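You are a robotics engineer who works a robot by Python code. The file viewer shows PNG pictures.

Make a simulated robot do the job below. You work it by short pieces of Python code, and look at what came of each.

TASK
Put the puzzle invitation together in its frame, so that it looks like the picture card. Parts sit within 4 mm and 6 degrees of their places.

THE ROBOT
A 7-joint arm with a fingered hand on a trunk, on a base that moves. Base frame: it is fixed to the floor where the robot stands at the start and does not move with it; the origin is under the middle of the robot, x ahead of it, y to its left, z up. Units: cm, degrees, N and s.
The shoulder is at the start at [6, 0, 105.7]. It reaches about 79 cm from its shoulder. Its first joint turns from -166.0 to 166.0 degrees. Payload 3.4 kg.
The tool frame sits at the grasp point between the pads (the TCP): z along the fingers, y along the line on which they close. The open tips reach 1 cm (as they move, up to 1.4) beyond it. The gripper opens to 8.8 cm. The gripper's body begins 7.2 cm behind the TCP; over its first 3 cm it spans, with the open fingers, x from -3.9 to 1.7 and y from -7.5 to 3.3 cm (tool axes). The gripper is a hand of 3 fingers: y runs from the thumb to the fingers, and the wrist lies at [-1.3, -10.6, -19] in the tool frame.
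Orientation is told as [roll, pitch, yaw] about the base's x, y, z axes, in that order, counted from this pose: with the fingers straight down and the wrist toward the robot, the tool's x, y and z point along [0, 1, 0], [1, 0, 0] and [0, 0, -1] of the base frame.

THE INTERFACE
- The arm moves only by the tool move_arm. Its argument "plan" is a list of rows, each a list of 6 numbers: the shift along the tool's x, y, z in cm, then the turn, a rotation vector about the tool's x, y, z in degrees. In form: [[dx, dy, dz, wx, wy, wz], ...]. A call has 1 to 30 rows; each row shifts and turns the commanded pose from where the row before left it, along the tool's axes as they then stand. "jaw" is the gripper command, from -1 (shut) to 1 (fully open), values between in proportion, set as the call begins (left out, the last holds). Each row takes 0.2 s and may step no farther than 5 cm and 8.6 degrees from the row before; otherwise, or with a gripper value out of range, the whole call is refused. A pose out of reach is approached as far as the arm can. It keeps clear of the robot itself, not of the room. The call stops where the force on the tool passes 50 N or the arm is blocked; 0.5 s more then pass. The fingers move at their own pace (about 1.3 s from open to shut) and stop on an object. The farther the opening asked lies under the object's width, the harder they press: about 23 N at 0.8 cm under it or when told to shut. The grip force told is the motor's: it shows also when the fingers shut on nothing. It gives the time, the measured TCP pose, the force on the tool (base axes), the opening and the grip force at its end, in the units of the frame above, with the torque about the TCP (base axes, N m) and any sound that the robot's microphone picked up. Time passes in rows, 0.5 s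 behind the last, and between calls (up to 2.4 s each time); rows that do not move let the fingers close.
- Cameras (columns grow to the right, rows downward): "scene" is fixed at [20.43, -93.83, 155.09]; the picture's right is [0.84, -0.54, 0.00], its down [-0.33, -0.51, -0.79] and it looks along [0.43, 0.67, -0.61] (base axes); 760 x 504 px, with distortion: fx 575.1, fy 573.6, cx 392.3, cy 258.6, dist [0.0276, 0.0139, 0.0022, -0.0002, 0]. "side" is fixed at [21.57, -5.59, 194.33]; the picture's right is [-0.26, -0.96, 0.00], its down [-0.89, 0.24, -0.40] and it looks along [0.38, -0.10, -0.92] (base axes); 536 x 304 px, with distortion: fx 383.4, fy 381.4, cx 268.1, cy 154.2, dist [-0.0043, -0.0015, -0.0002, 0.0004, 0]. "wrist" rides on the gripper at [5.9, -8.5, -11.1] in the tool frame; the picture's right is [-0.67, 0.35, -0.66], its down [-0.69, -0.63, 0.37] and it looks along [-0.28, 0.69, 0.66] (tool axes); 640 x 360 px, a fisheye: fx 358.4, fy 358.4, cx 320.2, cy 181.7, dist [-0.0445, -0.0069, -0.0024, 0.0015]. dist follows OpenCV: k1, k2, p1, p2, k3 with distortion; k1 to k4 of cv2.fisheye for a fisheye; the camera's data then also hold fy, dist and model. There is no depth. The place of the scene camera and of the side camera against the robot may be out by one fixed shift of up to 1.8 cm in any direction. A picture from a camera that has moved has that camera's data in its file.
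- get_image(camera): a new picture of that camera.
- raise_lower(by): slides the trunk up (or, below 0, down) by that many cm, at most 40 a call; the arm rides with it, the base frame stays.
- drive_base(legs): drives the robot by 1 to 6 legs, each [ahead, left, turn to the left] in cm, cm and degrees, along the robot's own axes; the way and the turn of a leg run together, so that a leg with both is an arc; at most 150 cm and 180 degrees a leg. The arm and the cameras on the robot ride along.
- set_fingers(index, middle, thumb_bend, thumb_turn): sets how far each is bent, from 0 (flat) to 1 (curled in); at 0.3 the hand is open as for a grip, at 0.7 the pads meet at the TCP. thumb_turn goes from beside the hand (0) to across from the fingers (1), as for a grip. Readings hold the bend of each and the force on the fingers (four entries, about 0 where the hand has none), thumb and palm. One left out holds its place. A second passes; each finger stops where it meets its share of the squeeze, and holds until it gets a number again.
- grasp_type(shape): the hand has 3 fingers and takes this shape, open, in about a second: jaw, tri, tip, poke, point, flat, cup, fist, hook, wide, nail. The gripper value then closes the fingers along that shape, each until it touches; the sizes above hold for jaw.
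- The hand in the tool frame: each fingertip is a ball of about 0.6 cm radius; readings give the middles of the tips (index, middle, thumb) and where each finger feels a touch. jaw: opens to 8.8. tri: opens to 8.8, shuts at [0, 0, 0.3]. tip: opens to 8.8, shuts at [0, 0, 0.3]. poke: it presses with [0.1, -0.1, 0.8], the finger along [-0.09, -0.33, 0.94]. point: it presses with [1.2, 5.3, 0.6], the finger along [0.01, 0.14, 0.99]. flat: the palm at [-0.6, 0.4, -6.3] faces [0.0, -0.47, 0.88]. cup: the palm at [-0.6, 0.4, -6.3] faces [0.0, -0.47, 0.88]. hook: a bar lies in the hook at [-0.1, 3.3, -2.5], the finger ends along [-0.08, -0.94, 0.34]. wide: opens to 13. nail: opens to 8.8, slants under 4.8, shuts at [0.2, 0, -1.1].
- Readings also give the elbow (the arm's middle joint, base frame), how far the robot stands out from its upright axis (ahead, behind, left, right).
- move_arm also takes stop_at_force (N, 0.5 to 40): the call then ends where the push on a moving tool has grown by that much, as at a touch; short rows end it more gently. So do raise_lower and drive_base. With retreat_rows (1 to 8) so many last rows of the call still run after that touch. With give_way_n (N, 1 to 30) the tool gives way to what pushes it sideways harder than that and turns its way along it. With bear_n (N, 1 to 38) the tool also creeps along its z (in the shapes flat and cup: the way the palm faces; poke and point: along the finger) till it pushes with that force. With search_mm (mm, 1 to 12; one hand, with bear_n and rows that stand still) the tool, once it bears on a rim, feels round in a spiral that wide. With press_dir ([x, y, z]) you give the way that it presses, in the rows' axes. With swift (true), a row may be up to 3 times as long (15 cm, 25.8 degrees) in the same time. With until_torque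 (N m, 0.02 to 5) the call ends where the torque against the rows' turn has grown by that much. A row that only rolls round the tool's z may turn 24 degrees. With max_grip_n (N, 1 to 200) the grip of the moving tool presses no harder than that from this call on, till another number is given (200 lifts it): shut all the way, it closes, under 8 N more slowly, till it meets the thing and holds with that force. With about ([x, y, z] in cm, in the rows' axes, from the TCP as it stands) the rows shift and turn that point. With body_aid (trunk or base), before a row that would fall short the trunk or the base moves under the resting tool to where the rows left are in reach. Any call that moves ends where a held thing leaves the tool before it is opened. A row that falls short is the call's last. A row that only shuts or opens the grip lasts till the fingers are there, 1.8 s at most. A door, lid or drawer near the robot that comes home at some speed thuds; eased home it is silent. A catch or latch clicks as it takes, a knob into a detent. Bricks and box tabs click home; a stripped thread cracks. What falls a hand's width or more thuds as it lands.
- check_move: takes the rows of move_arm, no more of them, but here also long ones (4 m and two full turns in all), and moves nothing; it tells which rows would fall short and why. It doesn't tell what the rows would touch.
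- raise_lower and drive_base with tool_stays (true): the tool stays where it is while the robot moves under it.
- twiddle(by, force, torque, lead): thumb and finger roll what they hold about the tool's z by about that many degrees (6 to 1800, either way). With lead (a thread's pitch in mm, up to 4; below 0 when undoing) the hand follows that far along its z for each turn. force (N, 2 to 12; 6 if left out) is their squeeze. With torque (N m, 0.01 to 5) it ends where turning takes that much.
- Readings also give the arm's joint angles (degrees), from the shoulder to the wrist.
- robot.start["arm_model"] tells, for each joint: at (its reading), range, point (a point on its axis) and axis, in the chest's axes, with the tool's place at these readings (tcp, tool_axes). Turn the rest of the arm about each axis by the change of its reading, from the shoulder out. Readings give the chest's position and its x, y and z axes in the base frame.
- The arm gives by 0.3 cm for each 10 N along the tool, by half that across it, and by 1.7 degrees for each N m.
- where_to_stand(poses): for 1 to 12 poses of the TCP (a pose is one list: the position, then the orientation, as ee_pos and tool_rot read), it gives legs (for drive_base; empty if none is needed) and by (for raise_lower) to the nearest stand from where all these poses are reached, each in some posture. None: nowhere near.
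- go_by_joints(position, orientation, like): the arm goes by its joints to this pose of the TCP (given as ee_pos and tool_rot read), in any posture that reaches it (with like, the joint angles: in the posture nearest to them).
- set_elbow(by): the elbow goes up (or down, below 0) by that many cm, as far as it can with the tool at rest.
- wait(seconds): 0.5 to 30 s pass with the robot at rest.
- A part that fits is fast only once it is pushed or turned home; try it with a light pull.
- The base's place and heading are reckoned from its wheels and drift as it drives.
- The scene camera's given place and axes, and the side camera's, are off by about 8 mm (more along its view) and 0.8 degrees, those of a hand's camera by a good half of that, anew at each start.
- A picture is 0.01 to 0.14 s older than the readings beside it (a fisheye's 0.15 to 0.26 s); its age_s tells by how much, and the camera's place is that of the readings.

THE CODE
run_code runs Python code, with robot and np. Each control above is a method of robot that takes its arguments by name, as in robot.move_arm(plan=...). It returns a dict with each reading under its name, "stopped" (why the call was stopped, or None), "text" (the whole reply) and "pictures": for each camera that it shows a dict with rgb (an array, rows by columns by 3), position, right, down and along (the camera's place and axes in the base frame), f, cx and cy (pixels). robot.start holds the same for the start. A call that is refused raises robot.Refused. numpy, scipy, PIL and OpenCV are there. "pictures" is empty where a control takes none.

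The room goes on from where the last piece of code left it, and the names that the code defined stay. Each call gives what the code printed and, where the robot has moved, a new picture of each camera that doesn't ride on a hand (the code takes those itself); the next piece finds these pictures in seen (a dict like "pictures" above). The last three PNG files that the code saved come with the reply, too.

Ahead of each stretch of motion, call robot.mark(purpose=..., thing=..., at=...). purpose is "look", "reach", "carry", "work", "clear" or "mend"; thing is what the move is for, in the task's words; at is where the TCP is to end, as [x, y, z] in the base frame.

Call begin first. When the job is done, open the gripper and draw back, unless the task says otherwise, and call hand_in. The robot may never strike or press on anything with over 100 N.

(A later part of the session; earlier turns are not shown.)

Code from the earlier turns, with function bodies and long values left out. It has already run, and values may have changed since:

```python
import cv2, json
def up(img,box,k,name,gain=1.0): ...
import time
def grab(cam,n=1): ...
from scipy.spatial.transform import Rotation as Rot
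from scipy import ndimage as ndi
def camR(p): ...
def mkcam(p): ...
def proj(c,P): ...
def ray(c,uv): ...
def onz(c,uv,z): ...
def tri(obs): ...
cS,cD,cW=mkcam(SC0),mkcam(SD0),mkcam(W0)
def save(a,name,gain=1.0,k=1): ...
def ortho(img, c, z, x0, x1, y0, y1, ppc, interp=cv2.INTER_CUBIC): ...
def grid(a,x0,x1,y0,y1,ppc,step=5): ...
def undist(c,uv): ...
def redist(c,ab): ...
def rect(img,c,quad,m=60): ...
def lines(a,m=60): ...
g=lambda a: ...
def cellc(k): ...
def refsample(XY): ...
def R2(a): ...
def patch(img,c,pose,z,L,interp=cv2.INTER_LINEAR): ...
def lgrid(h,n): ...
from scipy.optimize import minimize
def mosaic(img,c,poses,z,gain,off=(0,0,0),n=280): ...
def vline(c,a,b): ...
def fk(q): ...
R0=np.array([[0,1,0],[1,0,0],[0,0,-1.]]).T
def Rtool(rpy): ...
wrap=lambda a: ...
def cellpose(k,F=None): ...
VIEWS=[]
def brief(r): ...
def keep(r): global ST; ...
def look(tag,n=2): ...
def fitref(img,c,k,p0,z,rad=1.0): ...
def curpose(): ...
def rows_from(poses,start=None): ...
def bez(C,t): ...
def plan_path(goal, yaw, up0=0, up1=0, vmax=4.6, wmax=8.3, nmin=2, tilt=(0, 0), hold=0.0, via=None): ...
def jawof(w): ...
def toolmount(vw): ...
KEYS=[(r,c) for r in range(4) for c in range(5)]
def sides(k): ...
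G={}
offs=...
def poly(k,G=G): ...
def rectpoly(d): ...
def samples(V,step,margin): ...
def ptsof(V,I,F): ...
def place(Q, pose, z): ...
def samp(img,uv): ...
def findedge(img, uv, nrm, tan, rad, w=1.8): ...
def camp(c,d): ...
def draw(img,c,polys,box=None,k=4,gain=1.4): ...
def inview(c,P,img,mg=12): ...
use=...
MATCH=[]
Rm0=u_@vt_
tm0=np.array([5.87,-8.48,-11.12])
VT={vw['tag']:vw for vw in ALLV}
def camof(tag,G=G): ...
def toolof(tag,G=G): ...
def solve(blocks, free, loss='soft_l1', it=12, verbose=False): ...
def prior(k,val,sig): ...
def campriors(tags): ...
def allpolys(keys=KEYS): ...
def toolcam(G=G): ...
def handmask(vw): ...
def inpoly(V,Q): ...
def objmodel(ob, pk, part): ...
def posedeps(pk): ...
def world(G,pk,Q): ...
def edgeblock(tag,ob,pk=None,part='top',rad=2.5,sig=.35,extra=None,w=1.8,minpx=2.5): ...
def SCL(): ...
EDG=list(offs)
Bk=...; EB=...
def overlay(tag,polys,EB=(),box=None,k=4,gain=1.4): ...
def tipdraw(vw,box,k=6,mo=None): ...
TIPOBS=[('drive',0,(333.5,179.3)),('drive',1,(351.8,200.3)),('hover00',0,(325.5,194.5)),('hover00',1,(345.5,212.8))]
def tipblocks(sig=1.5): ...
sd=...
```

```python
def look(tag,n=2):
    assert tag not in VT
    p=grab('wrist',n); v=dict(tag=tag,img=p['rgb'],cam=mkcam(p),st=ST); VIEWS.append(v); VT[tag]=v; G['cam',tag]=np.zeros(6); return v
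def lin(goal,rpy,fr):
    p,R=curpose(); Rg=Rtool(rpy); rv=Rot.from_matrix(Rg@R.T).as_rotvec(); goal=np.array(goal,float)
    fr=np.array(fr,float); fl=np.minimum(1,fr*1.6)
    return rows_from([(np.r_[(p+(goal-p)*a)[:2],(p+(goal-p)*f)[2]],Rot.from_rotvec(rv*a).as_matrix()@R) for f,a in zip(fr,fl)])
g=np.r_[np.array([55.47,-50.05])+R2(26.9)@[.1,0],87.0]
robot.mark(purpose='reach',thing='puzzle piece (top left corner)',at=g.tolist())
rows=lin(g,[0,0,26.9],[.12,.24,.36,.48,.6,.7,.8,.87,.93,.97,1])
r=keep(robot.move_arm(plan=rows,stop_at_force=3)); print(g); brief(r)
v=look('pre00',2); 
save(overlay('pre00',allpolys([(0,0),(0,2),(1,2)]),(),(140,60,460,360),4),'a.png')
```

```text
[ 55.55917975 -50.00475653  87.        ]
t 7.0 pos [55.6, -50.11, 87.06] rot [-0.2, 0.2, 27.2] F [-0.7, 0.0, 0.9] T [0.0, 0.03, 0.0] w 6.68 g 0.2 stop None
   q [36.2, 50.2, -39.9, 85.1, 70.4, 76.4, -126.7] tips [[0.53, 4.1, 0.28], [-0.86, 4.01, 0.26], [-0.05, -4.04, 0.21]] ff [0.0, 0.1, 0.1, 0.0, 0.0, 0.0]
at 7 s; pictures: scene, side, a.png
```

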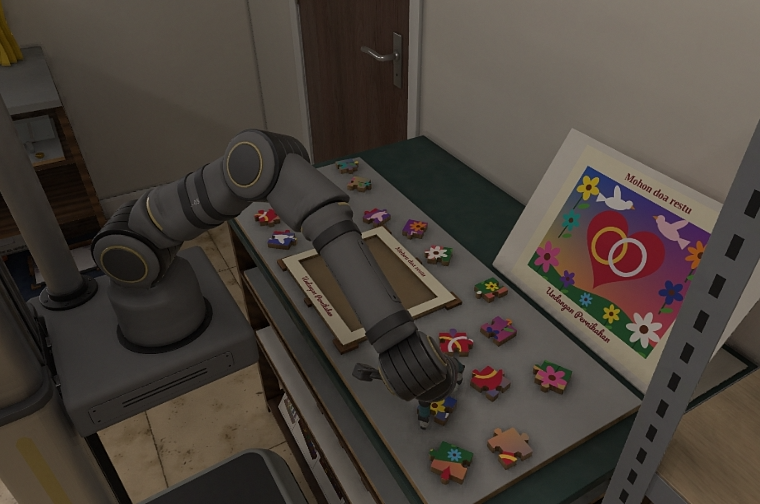

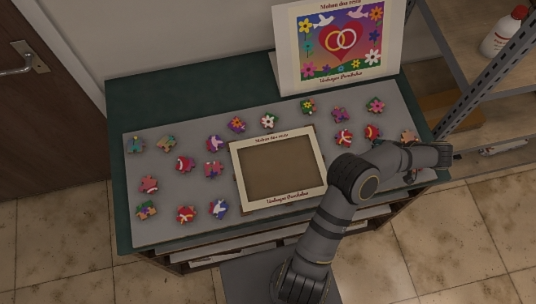

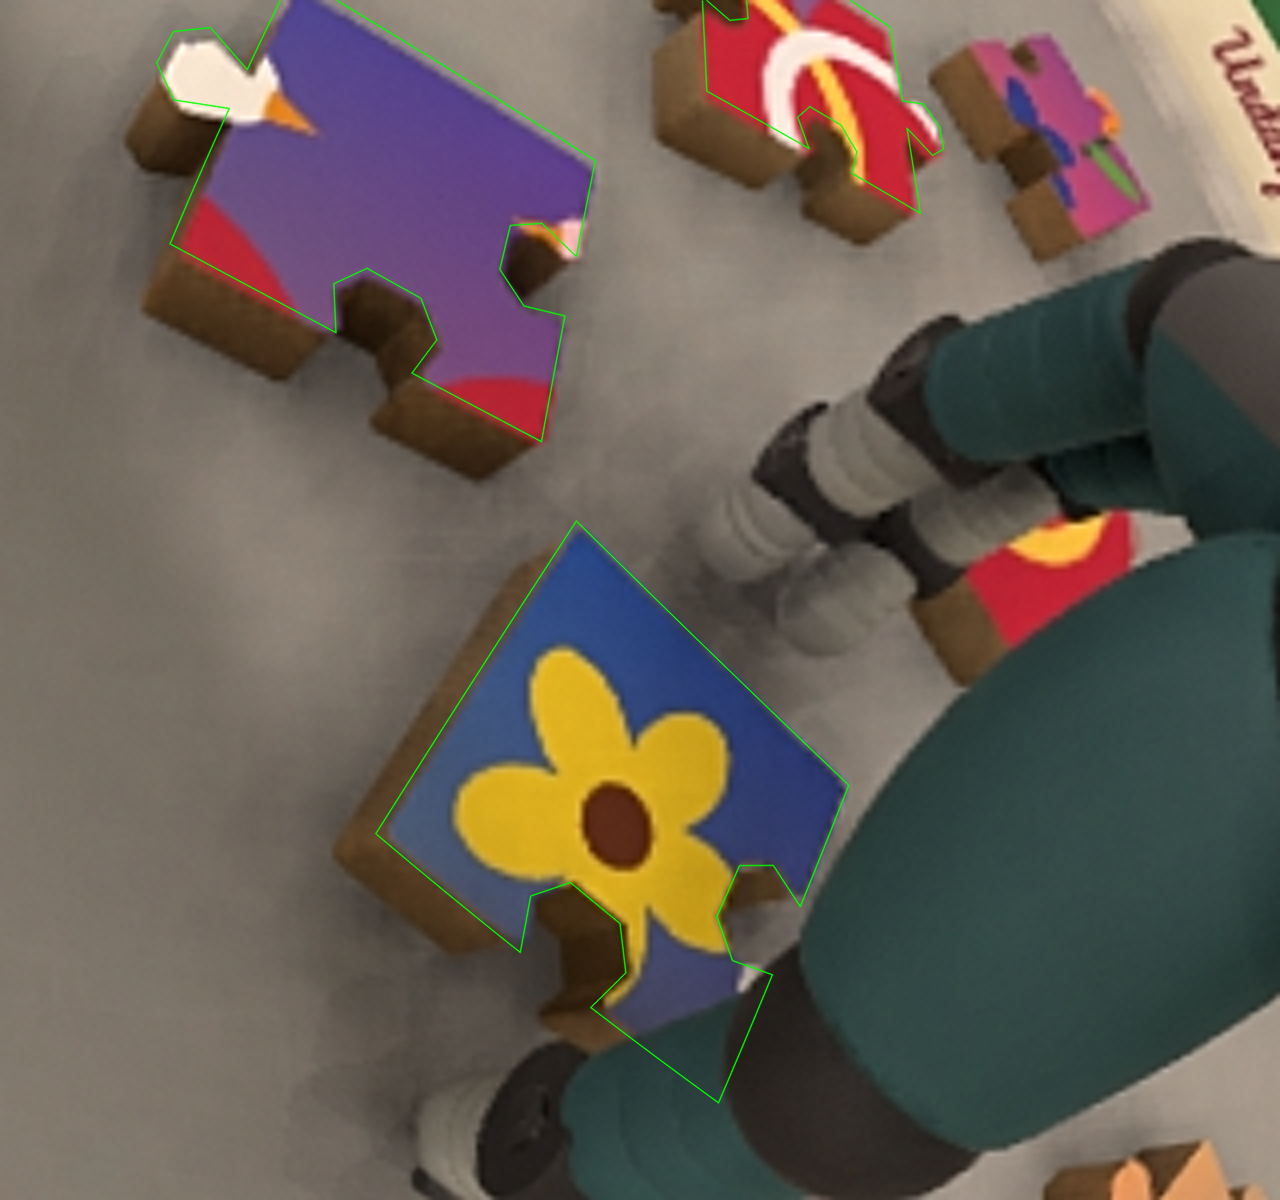

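```python
STORE={t:[b for b in EB if b[0].info[0]==t] for t in VT}
SIDEB=[(lambda G,tag=tag,k=k,uv=uv:(proj(camof(tag,G),np.r_[G[k][:2],G['zp']])-uv)/.3,[('cam',tag),'mount',k,'zp'],2) for tag,k,uv in MATCH if tag=='side']
def localfit(tag,obs,free,rads=(6,4,2.5,1.5),pri=(),verbose=True,sig=.3):
    # obs: list of (object, pose key, part)
    for rad in rads:
        B=[edgeblock(tag,ob,pk,part,rad=rad,sig=sig*(1.5 if ob in('fin','fout') else 1)*max(1,rad/2)) for ob,pk,part in obs]; B=[b for b in B if b]
        sd=solve(B+campriors([tag])+list(pri),[('cam',tag)]+list(free),it=4,verbose=verbose and rad==rads[-1])
    STORE[tag]=B; return sd
EXTRA=[]
def bundle(it=3,show=('zp','th','size','knob','sock','fr','fin','fout','zf','zfl','zin','mount')):
    tags=[t for t in VT if STORE.get(t)]
    B=campriors(tags)+[prior('mount',np.zeros(6),[.4]*3+[.4]*3)]+[prior(e,[offs[e]],[.15]) for e in EDG]+tipblocks(2.5)+SIDEB+EXTRA+sum([STORE[t] for t in tags],[])
    free=list(dict.fromkeys(k for b in B for k in b[1]))
    B+=[prior(k,G[k],np.ones(len(G[k]))*2) for k in free]
    sd=solve(B,free,it=it,verbose=True)
    for k in show:
        if k in sd: print(k,np.round(G[k],3),np.round(sd[k],3))
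    return sd
localfit('pre00',[(k,k,'top') for k in[(0,0),(0,2),(1,2),(1,4)]],[])
print(G['cam','pre00'])
STORE['pre00']+=[b for b in[edgeblock('pre00',k,part='bot') for k in[(0,0),(0,2)]] if b]
t=time.time();sd=bundle();print(time.time()-t)
def intool(tag,P):
    Rt,pt=toolof(tag); return (np.asarray(P)-pt)@Rt
print('piece in tool',intool('pre00',np.r_[G[(0,0)][:2],G['zp']]),G[(0,0)])
for t in VT: print(t,np.round(G['cam',t],2))
save(tipdraw(VT['pre00'],(220,140,400,360),4),'a.png')
```

```text
rms 0.5833454118539838 n 521 it 1
[-0.15312959  0.03879495  0.15248462  0.22464181  0.01595675 -0.09335002]
rms 0.4126934223549358 n 4560 it 2
zp [86.848] [0.161]
th [1.173] [0.005]
size [4.356 4.544] [0.012 0.013]
knob [0.335 0.592 0.597 0.273 0.949] [0.013 0.012 0.02  0.027 0.007]
sock [0.463 0.647 0.551 0.344 0.946] [0.008 0.007 0.015 0.014 0.004]
fr [ 61.661 -18.926  -2.3  ] [0.155 0.096 0.222]
fin [17.564 22.957] [0.05  0.061]
fout [22.726 26.896] [0.063 0.07 ]
zf [86.861] [0.161]
mount [ 0.056  0.678  0.057 -0.499  0.377 -0.018] [0.117 0.145 0.153 0.069 0.069 0.223]
3.0837700366973877
piece in tool [0.1024665  0.02243054 0.24367229] [ 55.67057539 -49.97944388  26.94496443]
scene [ 0.4   1.58  0.9  -0.18  0.19 -0.23]
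side [-0.28  0.37  0.62  0.41  0.02 -0.07]
start [ 0.14  0.07 -0.08 -0.11  0.02  0.03]
drive [-0.05 -0.03  0.02 -0.11  0.04 -0.  ]
hover00 [ 0.12 -0.01 -0.04  0.08  0.    0.05]
pre00 [-0.08  0.03  0.06  0.15  0.02 -0.06]
at 7 s; pictures: a.png
```

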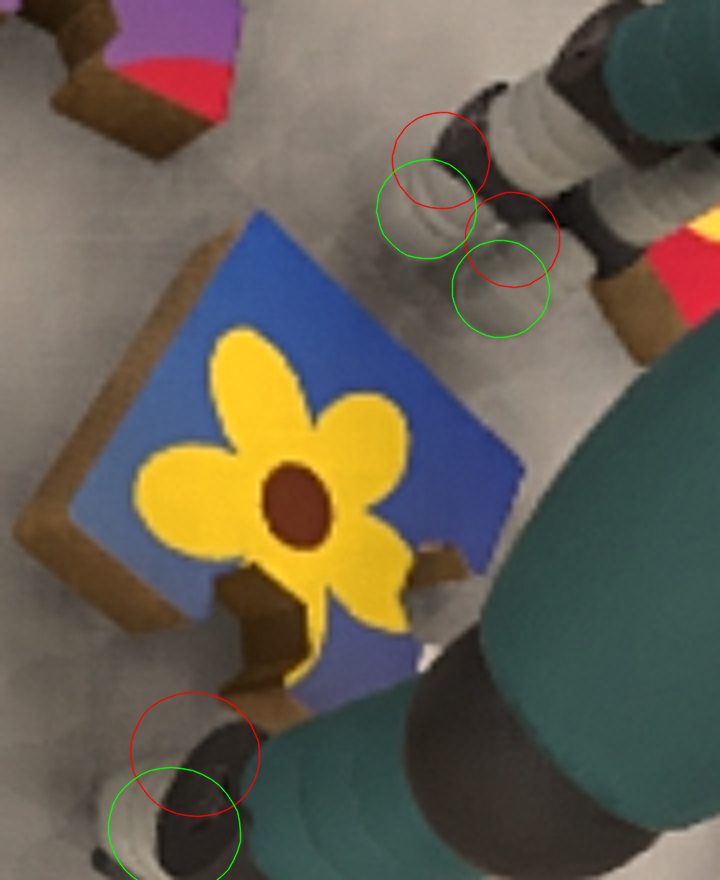

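```python
robot.mark(purpose='reach',thing='puzzle piece (top left corner)',at=[55.6,-50.05,86.9])
r=keep(robot.move_arm(plan=[[0.08,0.05,0.15,0,0,0]]+[[0]*6]*4,jaw=-1,max_grip_n=12)); brief(r); print(r['text'])
v=look('grip00',2)
save(np.hstack([tipdraw(v,(200,140,400,360),4),draw(v['img'],camof('grip00'),allpolys([(0,0),(0,2)])[:2],(200,140,400,360),4)]),'a.png')
```

```text
t 8.6 pos [55.66, -50.11, 86.83] rot [-0.2, 0.2, 27.2] F [-0.9, 0.2, -0.1] T [0.01, 0.03, -0.03] w 3.82 g 12.1 stop None
   q [36.2, 50.4, -39.8, 85.2, 70.6, 76.2, -126.9] tips [[0.5, 2.43, 0.33], [-0.88, 2.39, 0.28], [0.03, -2.71, 0.15]] ff [1.9, 0.9, 0.0, 0.0, 4.4, 0.1]
time: 8.6
ee_pos: [55.66, -50.11, 86.83]
tool_rot: [-0.2, 0.2, 27.2]
force: [-0.9, 0.2, -0.1]
mean force: [-0.28, -0.2, 0.03]
ft_torque: [0.01, 0.03, -0.03]
width: 3.82
grip_force: 12.1
shape: jaw
bend: [0.54, 0.53, 0.52, 1.0]
finger forces: [1.9, 0.9, 0.0, 0.0, 4.4, 0.1]
fingertips: [[0.5, 2.43, 0.33], [-0.88, 2.39, 0.28], [0.03, -2.71, 0.15]]
touch: [[0.49, 1.86, 0.32], [-0.95, 1.98, 0.28], [0.03, -2.37, 0.26]]
joint angles: [36.2, 50.4, -39.8, 85.2, 70.6, 76.2, -126.9]
elbow: [42.57, -28.42, 119.9]
joints allow a turn about the tool's z of: [90.0, -90.0]
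trunk travel left (down, up): [-53.0, 6.0]
robot x, y, heading: [20.37, -13.91, 0.1]
stands out: [40.9, 26.7, 27.9, 47.1]
chest position: [20.31, -13.81, 105.55]
chest axes: [[1.0, -0.0005, 0.0003], [0.0005, 1.0, 0.0002], [-0.0003, -0.0002, 1.0]]
at 9 s; pictures: scene, side, a.png
```

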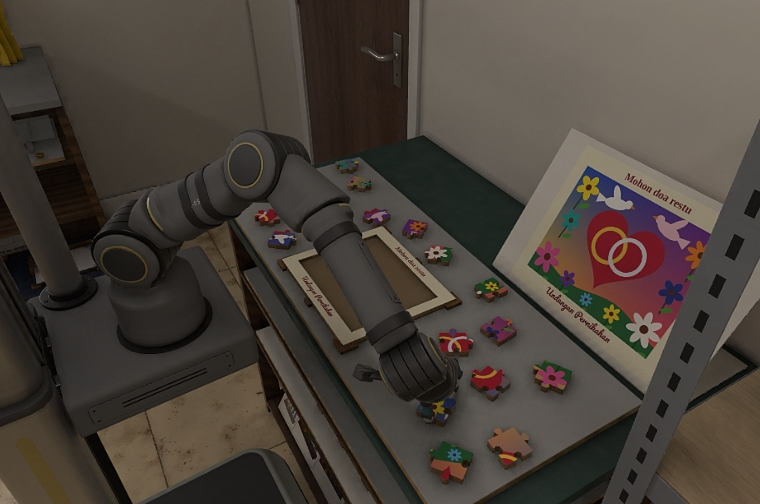

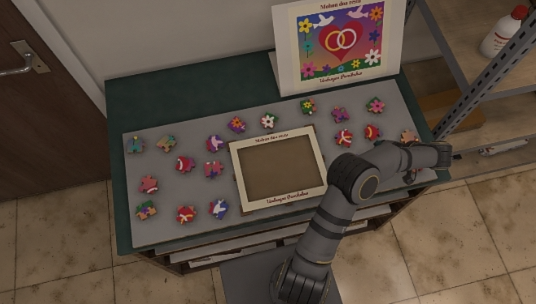

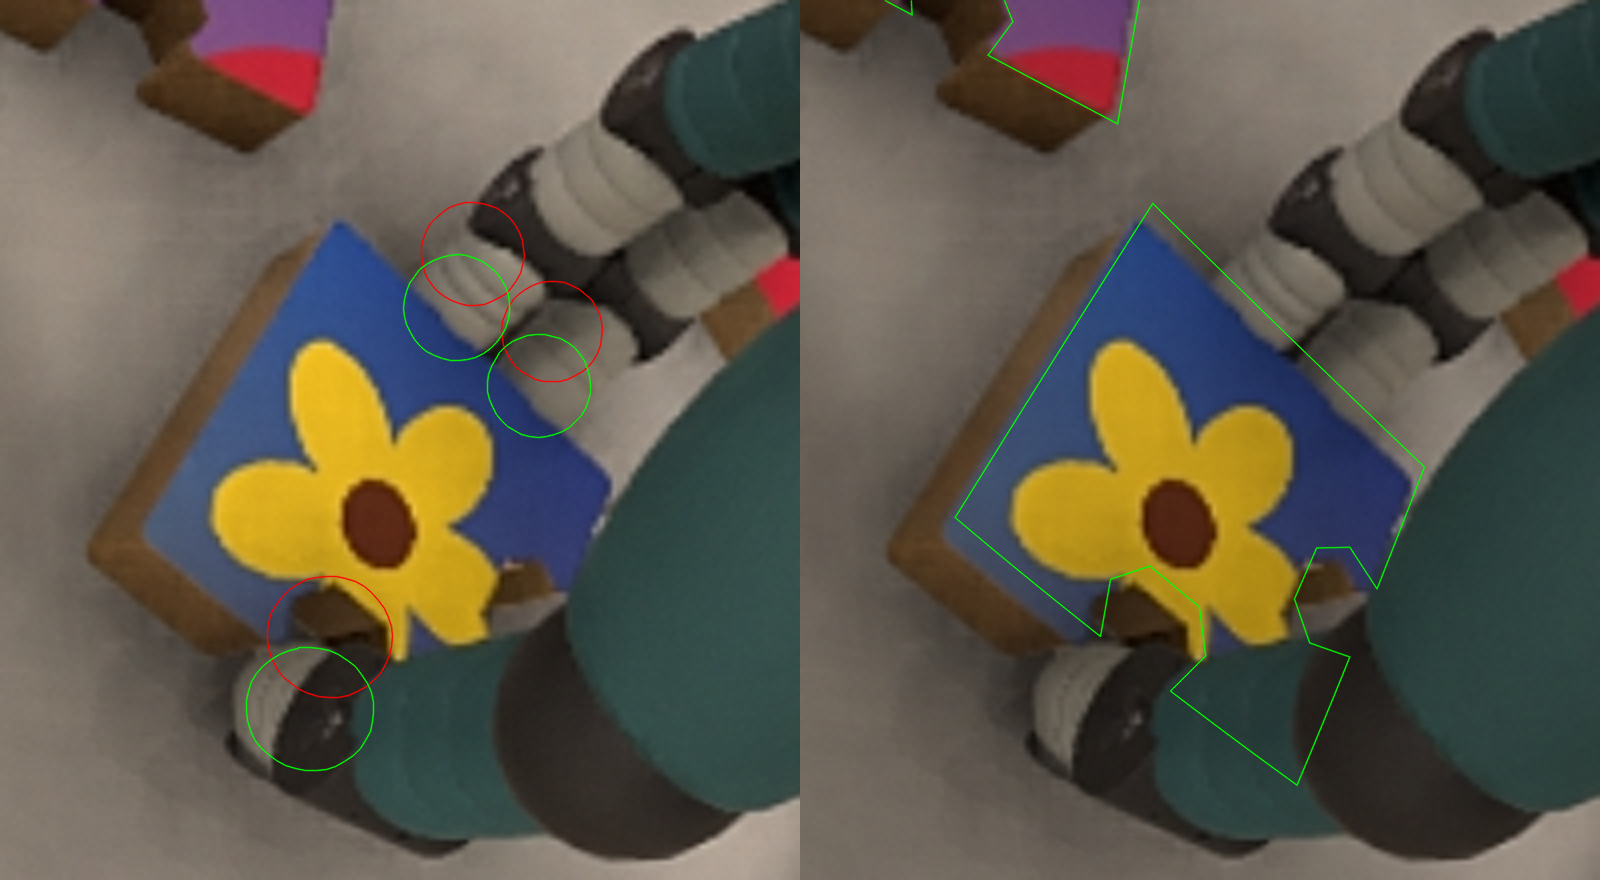

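```python
def polymask(V,h,n,er):
    M=np.zeros((n,n),np.uint8); sc=n/(2*h)
    cv2.fillPoly(M,[np.round(np.c_[(h-V[:,1])*sc-.5,(h-V[:,0])*sc-.5]*16).astype(np.int32)],1,shift=4)
    r_=int(er*sc); return cv2.erode(M,cv2.getStructuringElement(cv2.MORPH_ELLIPSE,(2*r_+1,2*r_+1))) if r_ else M
TEX={}
def maketex(k,tag,pk=None,extra=None):
    pk=pk or k; vw=VT[tag]; c=camof(tag); h,n=3.5,350
    if 'hm' not in vw: vw['hm']=handmask(vw)
    hm=vw['hm'] if extra is None else vw['hm']|extra
    Lb=lgrid(h,n); wf=lambda Q:world(G,pk,np.c_[Q,np.zeros(len(Q))])
    uv=proj(c,wf(Lb.reshape(-1,2))).reshape(n,n,2).astype(np.float32)
    T=cv2.remap(vw['img'],uv[...,0],uv[...,1],cv2.INTER_CUBIC); M=polymask(poly(k),h,n,.2)&(1-cv2.remap(hm,uv[...,0],uv[...,1],cv2.INTER_NEAREST,borderValue=1))
    Tb=cv2.GaussianBlur(T,(0,0),2.5); E=cv2.Canny(np.clip(Tb,0,255).astype(np.uint8),14,24,L2gradient=True)
    gy=ndi.gaussian_filter(T,(3,3,0),order=(1,0,0)); gx=ndi.gaussian_filter(T,(3,3,0),order=(0,1,0))
    a=.5*np.arctan2(2*(gx*gy).sum(2),(gx*gx).sum(2)-(gy*gy).sum(2))
    ii,jj=np.nonzero((E>0)&(M>0)); used=np.zeros((n,n),np.uint8); Q=[];N=[]
    for i,j in zip(ii,jj):
        if used[i,j]: continue
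        cv2.circle(used,(int(j),int(i)),5,1,-1); Q.append(Lb[i,j]); N.append((-np.sin(a[i,j]),-np.cos(a[i,j])))
    if len(Q)<3: TEX[k]=None; return
    Q=np.array(Q);N=np.array(N); t=np.c_[-N[:,1],N[:,0]]
    uv=proj(c,wf(Q)); tu=proj(c,wf(Q+t*.02))-uv; tu/=np.linalg.norm(tu,axis=1)[:,None]; dn=(proj(c,wf(Q+N*.02))-uv)/.02
    nu=np.c_[tu[:,1],-tu[:,0]]; nu*=np.sign(np.sum(nu*dn,1))[:,None]
    d,ok,ci,co=findedge(vw['img'],uv,nu,tu,1.5); ok&=np.linalg.norm(ci-co,axis=1)>25
    Q=Q+N*(d/np.sum(nu*dn,1))[:,None]
    TEX[k]=(Q[ok],N[ok],(co-ci)[ok]); return ok.sum()
def texblock(tag,k,pk=None,rad=2.5,sig=.3,extra=None):
    if TEX.get(k) is None: return None
    pk=pk or k; vw=VT[tag]; c=camof(tag); img=vw['img']; Q,N,dc=TEX[k]; t=np.c_[-N[:,1],N[:,0]]
    if 'hm' not in vw: vw['hm']=handmask(vw)
    wf=lambda G,Q:world(G,pk,np.c_[Q,np.zeros(len(Q))])
    uv=proj(c,wf(G,Q)); tu=proj(c,wf(G,Q+t*.02))-uv; tu/=np.linalg.norm(tu,axis=1)[:,None]; dn=proj(c,wf(G,Q+N*.02))-uv
    nu=np.c_[tu[:,1],-tu[:,0]]; nu*=np.sign(np.sum(nu*dn,1))[:,None]
    ok=(uv>7).all(1)&(uv[:,0]<img.shape[1]-8)&(uv[:,1]<img.shape[0]-8)
    iu=np.clip(np.round(uv).astype(int),0,[img.shape[1]-1,img.shape[0]-1]); hm=vw['hm'] if extra is None else vw['hm']|extra
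    ok&=hm[iu[:,1],iu[:,0]]==0
    if ok.sum()<3: return None
    Q,uv,nu,tu,dc=[a[ok] for a in(Q,uv,nu,tu,dc)]
    d,ok,ci,co=findedge(img,uv,nu,tu,rad); e=co-ci
    ok&=np.sum(e*dc,1)>.9*np.linalg.norm(e,axis=1)*np.linalg.norm(dc,axis=1)
    if ok.sum()<3: return None
    Q,nu=Q[ok],nu[ok]; mpt=uv[ok]+nu*d[ok,None]
    def fn(G): return np.sum((proj(camof(tag,G),wf(G,Q))-mpt)*nu,1)/sig
    fn.info=(tag,k,'tex',mpt,None)
    return (fn,[pk]+posedeps(pk)+[('cam',tag),'mount'],1.5)
def prismmask(tag,k,pk,dil=3):
    c=camof(tag); V=poly(k); M=np.zeros(VT[tag]['img'].shape[:2],np.uint8)
    V=np.concatenate([np.linspace(V[i],V[(i+1)%len(V)],4,endpoint=False) for i in range(len(V))])
    for z in np.linspace(0,-G['th'][0],10):
        cv2.fillPoly(M,[np.round(proj(c,world(G,pk,np.c_[V,np.full(len(V),z)]))).astype(np.int32)],1)
    return cv2.dilate(M,np.ones((2*dil+1,2*dil+1),np.uint8))
def localfit(tag,obs,free,rads=(6,4,2.5,1.5),pri=(),verbose=True,sig=.3,held=None,store=True):
    for rad in rads:
        ex=prismmask(tag,*held) if held else None; B=[]
        for ob,pk,part in obs:
            e=None if (held and pk==held[1]) else ex; sg=sig*max(1,rad/2)
            B.append(texblock(tag,ob,pk,rad,sg,e) if part=='tex' else edgeblock(tag,ob,pk,part,rad=rad,sig=sg*(1.5 if ob in('fin','fout') or part=='bot' else 1),extra=e))
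        B=[b for b in B if b]
        sd=solve(B+campriors([tag])+list(pri),[('cam',tag)]+list(free),it=4,verbose=verbose and rad==rads[-1])
    if store: STORE[tag]=B
    return sd
def handmask(vw):
    M=np.zeros(vw['img'].shape[:2],np.uint8)
    if vw['cam']['model']!='fisheye': return vw.get('mask',M)
    cv2.fillPoly(M,[np.array([(322,360),(320,312),(338,294),(341,272),(364,234),(400,204),(406,190),(420,133),(428,117),(450,114),(490,126),(620,212),(640,186),(640,360)])],1)
    c=toolcam(); tips=np.array(vw['st']['fingertips'])
    def cap(a,b,ra,rb,mg=2):
        for f in np.linspace(0,1,14):
            p=a+(b-a)*f; uv=proj(c,p); cv2.circle(M,(int(round(uv[0])),int(round(uv[1]))),int(358*(ra+(rb-ra)*f)/np.linalg.norm(p-c['t'])+mg),1,-1)
    for t in tips[:2]:
        pip=np.array([t[0],2.4+t[1]*.45,-3.6]); cap(t,pip,.62,.85); cap(pip,np.array([t[0],2.8,-7.]),.85,.9)
    t=tips[2]; u=proj(c,t); cv2.circle(M,(int(u[0]-1),int(u[1]+2)),21,1,-1)
    cv2.fillPoly(M,[np.array([(u[0],u[1]-19),(u[0]+30,u[1]-16),(340,292),(340,360),(u[0],360)]).astype(np.int32)],1)
    return M
for t in('pre00','grip00'): VT[t]['hm']=handmask(VT[t])
print(maketex((0,0),'pre00'),maketex((0,2),'hover00'))
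def toheld(tag,P6):  # world pose (x,y,theta,z) -> pose in the tool's upright axes
    Rt,pt=toolof(tag); Rw=Rt@R0.T; p=Rw.T@(np.array([P6[0],P6[1],P6[3]])-pt); Rr=Rw.T@Rot.from_euler('z',P6[2],degrees=True).as_matrix()
    th=np.degrees(np.arctan2(Rr[1,0],Rr[0,0])); rv=Rot.from_matrix(Rot.from_euler('z',-th,degrees=True).as_matrix()@Rr).as_rotvec(degrees=True)
    return np.r_[p[:2],th,p[2],rv[:2]]
k=(0,0); pk=('held','grip00'); G[pk]=toheld('grip00',np.r_[G[k],G['zp']])+[-.2,0,0,0,0,0]
sd=localfit('grip00',[(k,pk,'top'),(k,pk,'tex'),(k,pk,'bot')]+[(q,q,'top') for q in[(0,2),(1,2),(1,4)]],[pk],held=(k,pk),pri=[prior(pk,G[pk],[.5,.5,5,.5,5,5])])
print(np.round(G[pk],3),np.round(sd[pk],3),np.round(G['cam','grip00'],2))
def wpoly(k,pk,z=0): V=poly(k); return world(G,pk,np.c_[V,np.full(len(V),z)])
print('world z of top',wpoly(k,pk)[:,2].round(2))
save(overlay('grip00',[(wpoly(k,pk),(0,255,0))],STORE['grip00'],(180,140,400,360),5),'a.png')
```

```text
124 46
rms 0.5154871618820263 n 666 it 2
[-0.307  0.135 -0.249  0.023  0.278 -0.184] [0.007 0.004 0.059 0.011 0.098 0.11 ] [ 0.02 -0.07  0.01  0.05  0.01 -0.1 ]
world z of top [86.85 86.85 86.85 86.85 86.85 86.85 86.85 86.85 86.85 86.84 86.85 86.85
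 86.85 86.85 86.85 86.85]
at 9 s; pictures: a.png
```

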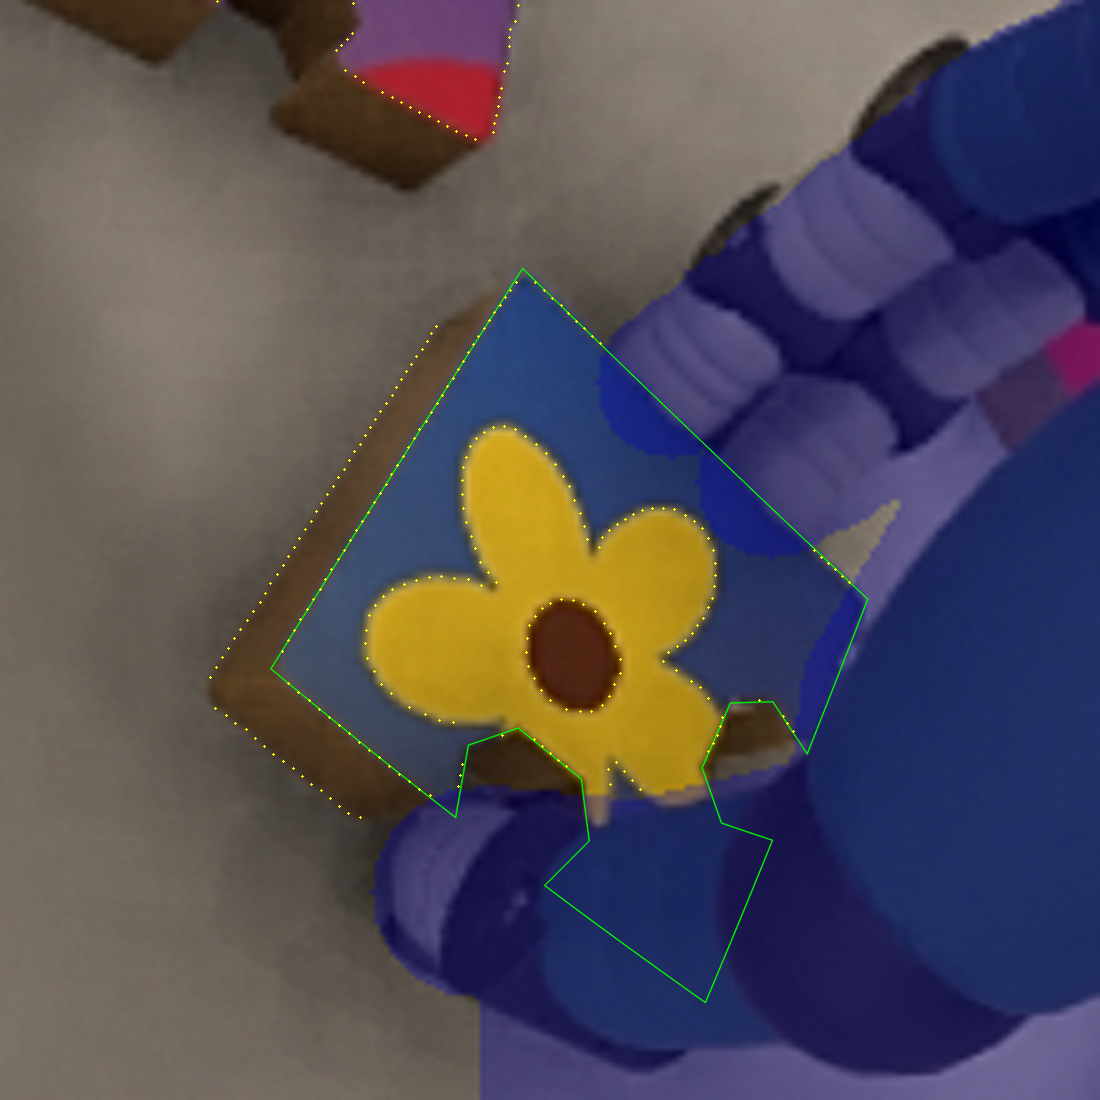

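```python
def pitch():
    gp=(G['fin']-G['size']*[4,5])/[5,6]; return G['size']+gp
def nominal(k):
    p=pitch(); return np.array([(1.5-k[0])*p[0],(2-k[1])*p[1],0.])
def Rpose(p6): return Rot.from_euler('z',p6[2],degrees=True).as_matrix()@Rot.from_rotvec([p6[4],p6[5],0],degrees=True).as_matrix()
def tool_for(h6,loc,ztop):
    # tool pose that puts the held piece at loc (frame coordinates), level, with its top at ztop
    pw=place(np.array(loc[:2]),G['fr'],ztop); Rp=Rot.from_euler('z',loc[2]+G['fr'][2],degrees=True).as_matrix()
    Rw=Rp@Rpose(h6).T; return pw-Rw@np.array([h6[0],h6[1],h6[3]]),Rot.from_matrix(Rw).as_euler('xyz',degrees=True)
ZR=[0.]*6
H=G['held','grip00'].copy()
g,rpy=tool_for(H,nominal((0,0)),G['zf'][0]+G['th'][0]+.6); print(g,rpy)
rows=plan_path(g,rpy[2],7,5,tilt=rpy[:2])+[ZR]
print(len(rows)); c=robot.check_move(plan=rows)['text']; print(c)
if 'every row' in c:
    robot.mark(purpose='carry',thing='puzzle piece (top left corner)',at=g.tolist())
    r=keep(robot.move_arm(plan=rows)); brief(r)
    v=look('hov00',2); save(v['img'],'w.png',1.5,2)
```

```text
[ 68.90105005 -10.17671939  88.61088224] [-0.277233    0.18527035 -2.05134412]
13
every row is in reach
fingertips at the last pose, as now bent (base frame): [[71.5, -9.8, 88.4], [71.5, -11.2, 88.4], [66.4, -10.1, 88.5]]
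t 12.4 pos [69.32, -10.2, 88.6] rot [-0.2, 0.8, -2.2] F [0.1, -0.2, -0.1] T [0.01, -0.01, -0.02] w 2.9 g 12.0 stop None
   q [-38.9, 19.5, -36.3, 125.1, 61.8, 6.1, -49.9] tips [[0.49, 2.0, 0.32], [-0.92, 2.14, 0.36], [-0.02, -2.13, 0.28]] ff [6.5, 3.6, 0.1, 0.1, 11.8, 0.0]
at 12 s; pictures: scene, side, w.png
```

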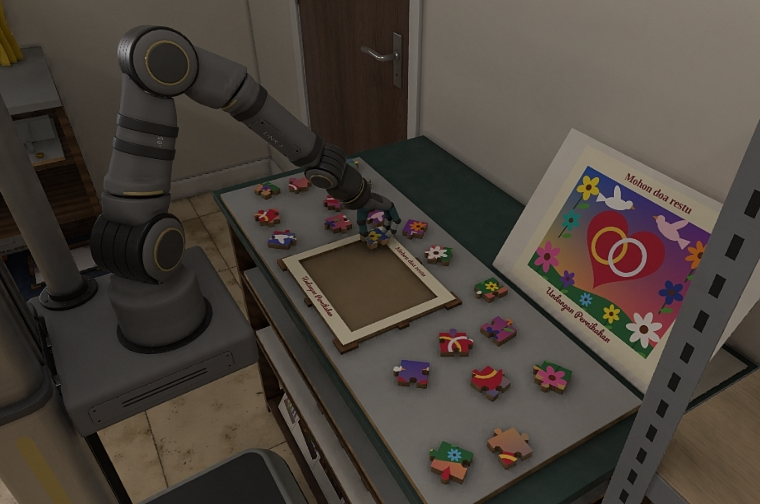

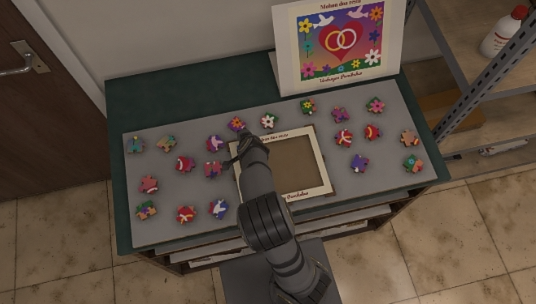

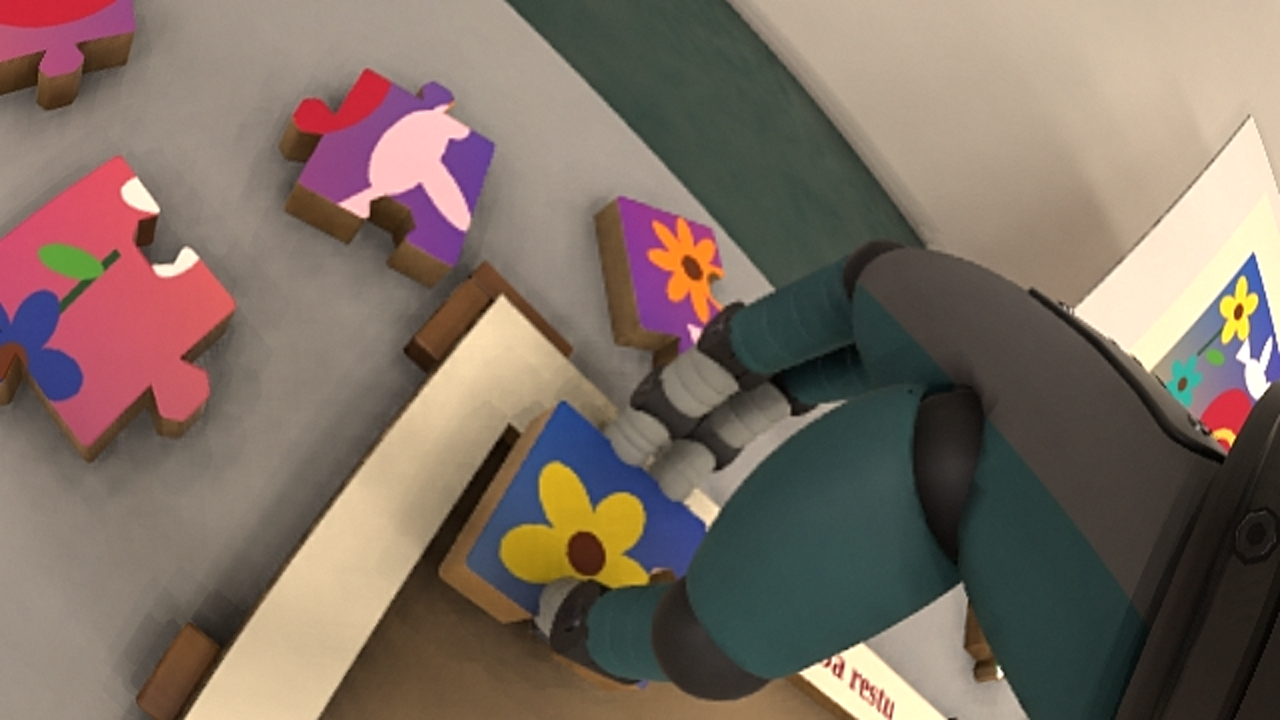

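```python
print(r['text'])
tag='hov00'; pk=('held',tag); G[pk]=H.copy()
loose=[(2,4),(0,3),(0,4),(1,3)]
def heldinit(tag,k,pk,rng=.6):
    # coarse search on the print
    c=camof(tag); vw=VT[tag]; vw['hm']=handmask(vw); Lh=lgrid(2.1,28); mm=polymask(poly(k),2.1,28,.15)>0; Q=np.c_[Lh[mm],np.zeros(mm.sum())]
    T=cv2.GaussianBlur(refsample(Lh+cellc(k)),(0,0),.6)[mm]; p0=G[pk].copy()
    def cost(d):
        G[pk]=p0+np.r_[d,0,0,0]; uv=proj(c,world(G,pk,Q)); iu=np.clip(uv.round().astype(int),0,[639,359]); ok=vw['hm'][iu[:,1],iu[:,0]]==0
        I=samp(vw['img'],uv[ok]); t=T[ok]; gg=(I*t).sum()/(t*t).sum(); return np.mean(np.minimum(((I/gg-t)**2).sum(1),3000))
    best=min((cost([a,b,t]),a,b,t) for a in np.arange(-rng,rng+.01,.15) for b in np.arange(-rng,rng+.01,.15) for t in(-9,-6,-3,0,3,6,9))
    o=minimize(cost,best[1:],method='Nelder-Mead',options=dict(initial_simplex=np.vstack([best[1:],best[1:]+np.diag([.1,.1,2])]),xatol=.01,fatol=1)); cost(o.x); return o.x,o.fun
print(heldinit(tag,k,pk))
obs=[(k,pk,'top'),(k,pk,'tex'),(k,pk,'bot'),('fin',None,'top'),('fout',None,'top')]+[(q,q,'top') for q in loose]
sd=localfit(tag,obs,[pk]+loose,rads=(8,6,4,2.5,1.5),held=(k,pk),pri=[prior(pk,G[pk],[.5,.5,5,.5,5,5])]+[prior(q,G[q],[.08,.08,1]) for q in loose])
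print(np.round(G[pk],3),np.round(sd[pk],3),np.round(G['cam',tag],2))
save(overlay(tag,[(wpoly(k,pk),(0,255,0))]+allpolys(loose),STORE[tag],(0,0,500,360),3),'a.png')
save(tipdraw(v,(210,160,390,360),6),'b.png')
```

```text
time: 12.4
ee_pos: [69.32, -10.2, 88.6]
tool_rot: [-0.2, 0.8, -2.2]
force: [0.1, -0.2, -0.1]
ft_torque: [0.01, -0.01, -0.02]
width: 2.9
grip_force: 12.0
shape: jaw
bend: [0.58, 0.57, 0.56, 1.0]
finger forces: [6.5, 3.6, 0.1, 0.1, 11.8, 0.0]
fingertips: [[0.49, 2.0, 0.32], [-0.92, 2.14, 0.36], [-0.02, -2.13, 0.28]]
touch: [[0.51, 1.59, 0.29], [-0.86, 1.68, 0.31], [0.0, -1.84, 0.26]]
joint angles: [-38.9, 19.5, -36.3, 125.1, 61.8, 6.1, -49.9]
elbow: [36.52, -8.34, 129.37]
joints allow a turn about the tool's z of: [190.0, 0.0]
trunk travel left (down, up): [-53.0, 6.0]
robot x, y, heading: [20.37, -13.91, 0.1]
stands out: [54.1, 26.7, 27.9, 27.9]
chest position: [20.44, -13.82, 105.54]
chest axes: [[1.0, -0.0005, 0.0003], [0.0005, 1.0, -0.0006], [-0.0003, 0.0006, 1.0]]
(array([-0.22099184, -0.04110268,  2.62732009]), np.float64(661.8016967773438))
rms 0.5198894866017236 n 860 it 3
[-0.572  0.099  0.764  0.064 -1.803 -0.229] [0.007 0.005 0.062 0.012 0.109 0.13 ] [ 0.14 -0.15 -0.   -0.07  0.16 -0.1 ]
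at 12 s; pictures: a.png, b.png
```

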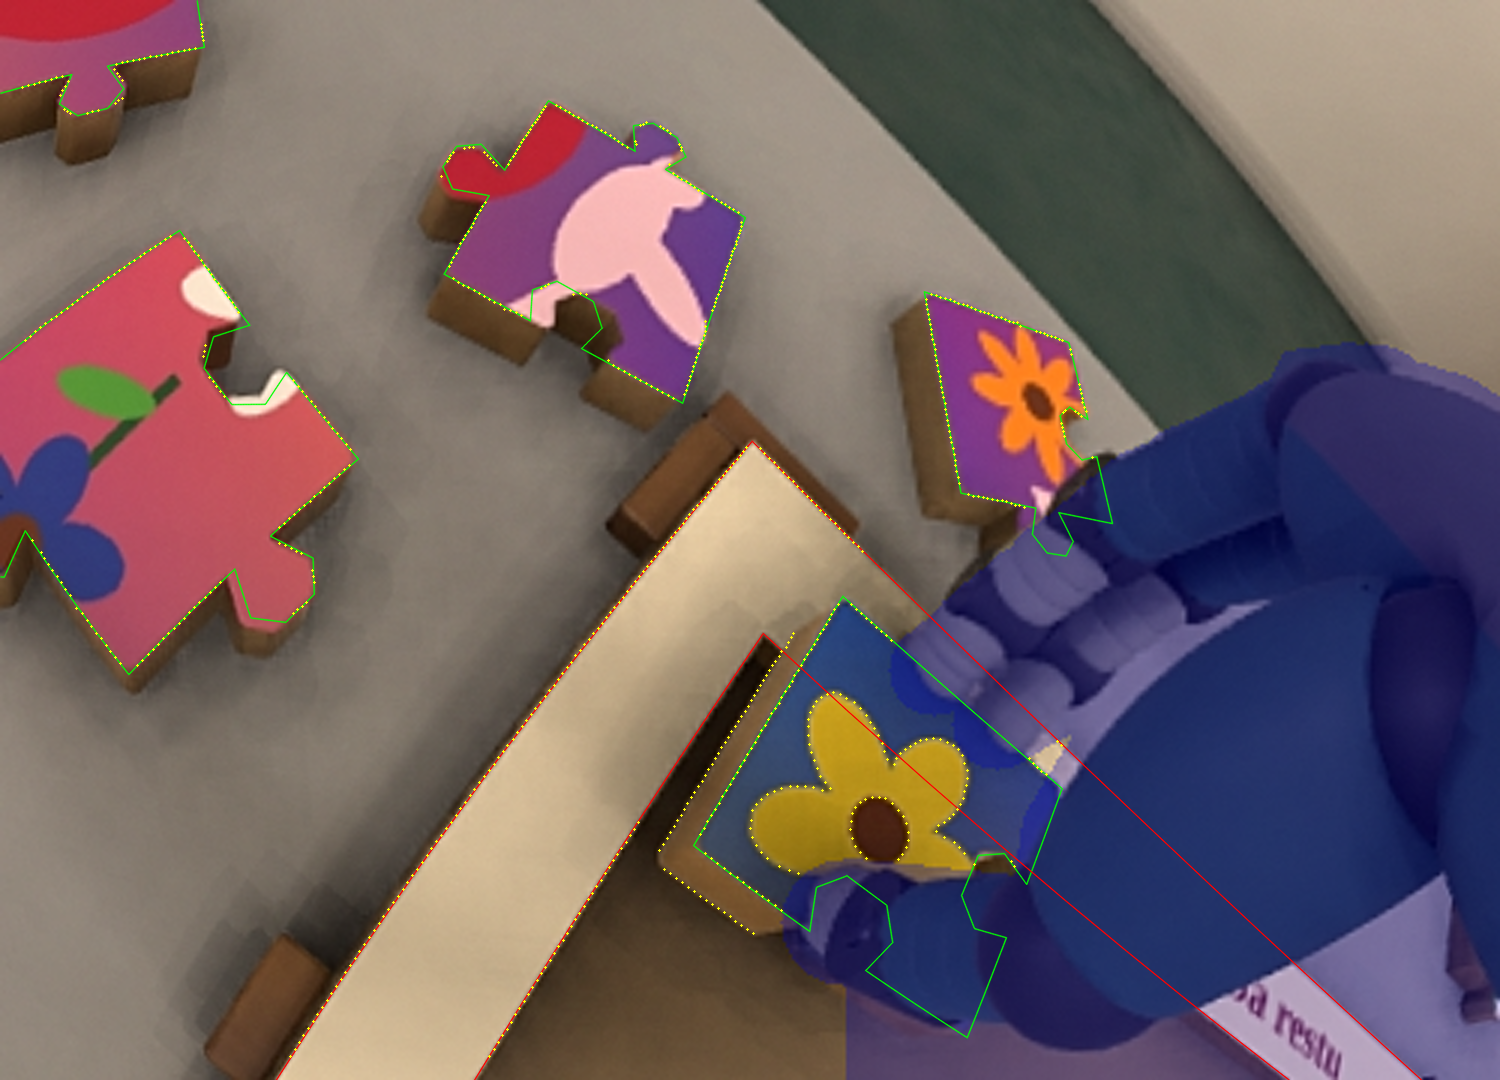

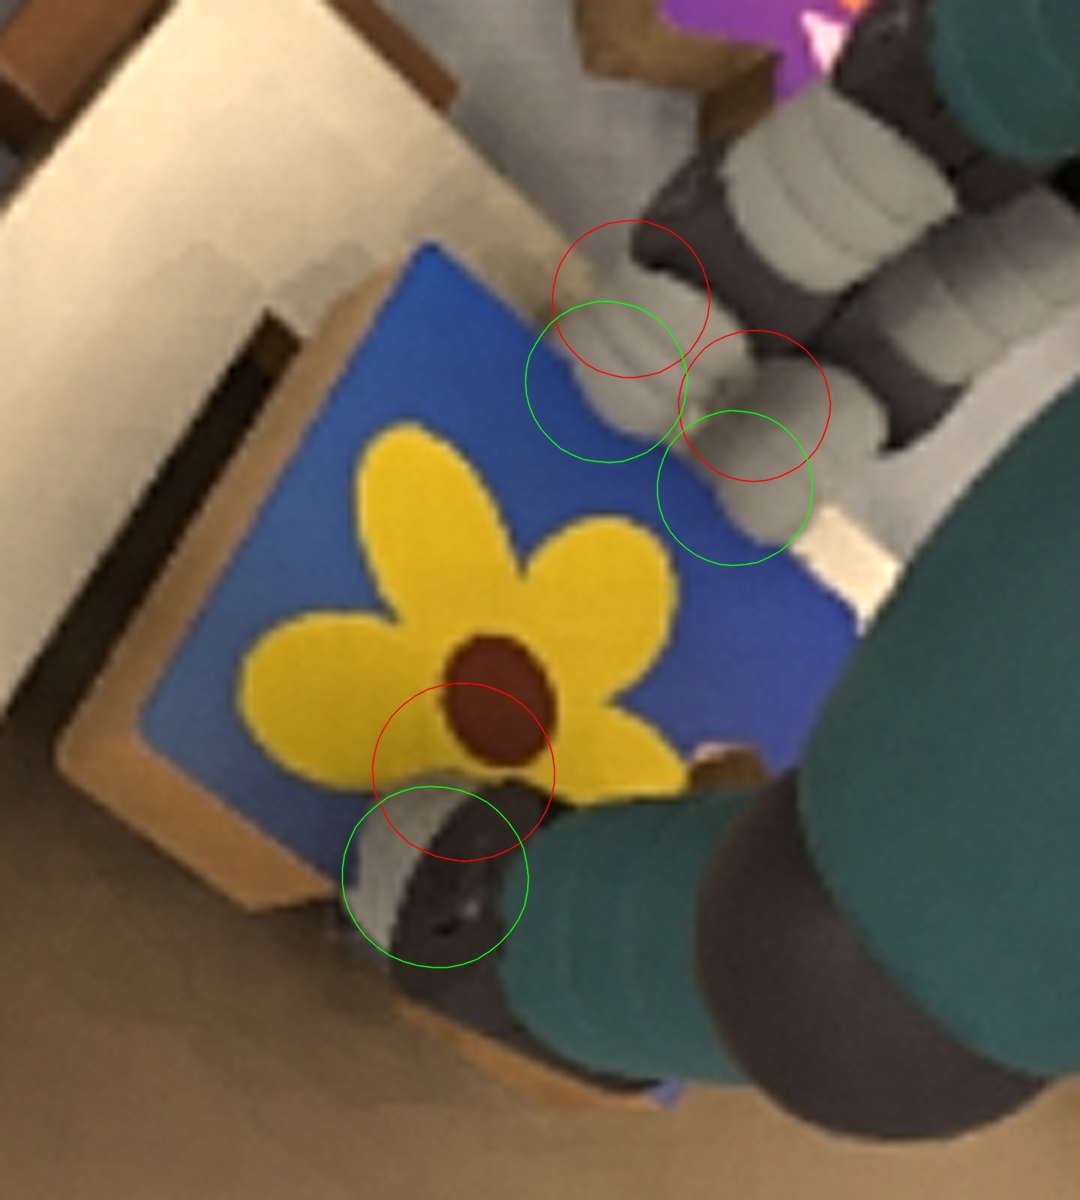

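```python
def scanoffs(tag,k,pk=None,extra=None,rng=.55):
    pk=pk or k; vw=VT[tag]; c=camof(tag); hm=vw['hm'] if extra is None else vw['hm']|extra; i0=0; out={}
    for nm,n,t,sg,e in sides(k):
        i0+=1
        if not sg: continue
        o0=G[e][0]; sc=[]; os_=np.arange(-rng,rng+.001,.02)
        for o in os_:
            G[e][0]=o; V=poly(k); I=np.repeat(i0+np.array([0,1,3,4]),5); F=np.tile(np.linspace(.2,.8,5),4); Q,tt=ptsof(V,I,F); nn=np.c_[tt[:,1],-tt[:,0]]
            w_=lambda Q:proj(c,world(G,pk,np.c_[Q,np.zeros(len(Q))])); a,b=w_(Q-nn*.05),w_(Q+nn*.05)
            iu=np.clip(a.round().astype(int),0,[639,359]); ok=(hm[iu[:,1],iu[:,0]]==0)&(a>3).all(1)&(a<[636,356]).all(1)
            sc.append(np.sqrt(np.linalg.norm(samp(vw['img'],a)-samp(vw['img'],b),axis=1))[ok].mean() if ok.sum()>=12 else np.nan)
        sc=np.array(sc); G[e][0]=o0
        if np.isfinite(sc).mean()>.8:
            j=np.nanargmax(sc); out[e]=(round(float(o0),2),round(float(os_[j]),2),round(float(sc[j]/np.nanmedian(sc)),2))
        i0+=6
    return out
def fixoffs(tag,k,pk=None,extra=None):
    o=scanoffs(tag,k,pk,extra)
    for e,(a,b,q) in o.items():
        if q>1.4 and e not in SURE: G[e][0]=b; offs[e]=b
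    return o
SURE=set()
for q in[(2,4),(0,3),(1,3)]: print(q,fixoffs(tag,q))
for e in EDG: offs[e]=float(G[e][0])
obs+=[(q,q,'bot') for q in[(2,4),(0,3)]]+[('fin',None,'bot')]
sd=localfit(tag,obs,[pk]+loose+['zfl'],rads=(4,2.5,1.5),held=(k,pk),pri=[prior(pk,G[pk],[.5,.5,5,.5,5,5]),prior('zfl',G['zfl'],[1])]+[prior(q,G[q],[.08,.08,1]) for q in loose])
sd=bundle()
for t in VT: print(t,np.round(G['cam',t],2))
def heldinframe(pk):
    tag=pk[1]; Rt,pt=toolof(tag); Rw=Rt@R0.T; h=G[pk]; p=pt+Rw@np.array([h[0],h[1],h[3]]); Rf=Rot.from_euler('z',G['fr'][2],degrees=True).as_matrix()
    q=Rf.T@(p-np.r_[G['fr'][:2],0]); Rr=Rf.T@Rw@Rpose(h); th=np.degrees(np.arctan2(Rr[1,0],Rr[0,0])); rv=Rot.from_matrix(Rot.from_euler('z',-th,degrees=True).as_matrix()@Rr).as_rotvec(degrees=True)
    return np.r_[q[:2],th,q[2],rv[:2]]
print('held',np.round(G[pk],3),'in frame',np.round(heldinframe(pk),3),'nominal',nominal(k),pitch()-G['size'])
save(overlay(tag,[(wpoly(k,pk),(0,255,0))]+allpolys(loose),STORE[tag],(0,0,400,360),3),'a.png')
```

```text
(2, 4) {('v', 2, 3): (-0.15, -0.03, 2.82), ('h', 2, 4): (0.18, 0.03, 3.69)}
(0, 3) {('v', 0, 2): (0.06, 0.03, 2.75), ('h', 0, 3): (-0.1, -0.23, 3.06), ('v', 0, 3): (-0.15, 0.25, 3.67)}
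(1, 3) {('v', 1, 3): (0.02, 0.03, 2.46)}
rms 0.5218387208373507 n 935 it 2
rms 0.4316374917500702 n 6160 it 2
zp [86.773] [0.123]
th [1.176] [0.003]
size [4.349 4.538] [0.004 0.004]
knob [0.332 0.603 0.577 0.307 0.948] [0.008 0.008 0.013 0.017 0.003]
sock [0.457 0.649 0.548 0.342 0.945] [0.006 0.005 0.011 0.01  0.002]
fr [ 61.661 -18.893  -2.122] [0.119 0.07  0.105]
fin [17.551 22.937] [0.024 0.028]
fout [22.706 26.908] [0.027 0.031]
zf [86.781] [0.122]
mount [-0.009  0.772  0.135 -0.458  0.354 -0.148] [0.084 0.112 0.124 0.054 0.055 0.113]
scene [ 0.66  1.54  0.78 -0.17  0.2  -0.07]
side [-0.24  0.37  0.47  0.37  0.05  0.07]
start [ 0.1   0.04 -0.07 -0.09  0.    0.06]
drive [-0.05 -0.01  0.01 -0.07  0.03  0.04]
hover00 [ 0.11  0.01 -0.05  0.11 -0.03  0.09]
pre00 [-0.08  0.06  0.05  0.18 -0.01 -0.03]
grip00 [ 0.01 -0.04  0.01  0.07 -0.03 -0.06]
hov00 [ 0.01 -0.03  0.01 -0.13  0.17 -0.04]
held [-0.48   0.052  0.896 -0.006 -1.823 -0.196] in frame [ 6.83   8.985  0.8   88.583 -2.12   0.727] nominal [6.56998712 9.15835125 0.        ] [0.0306399  0.04100324]
at 12 s; pictures: a.png
```

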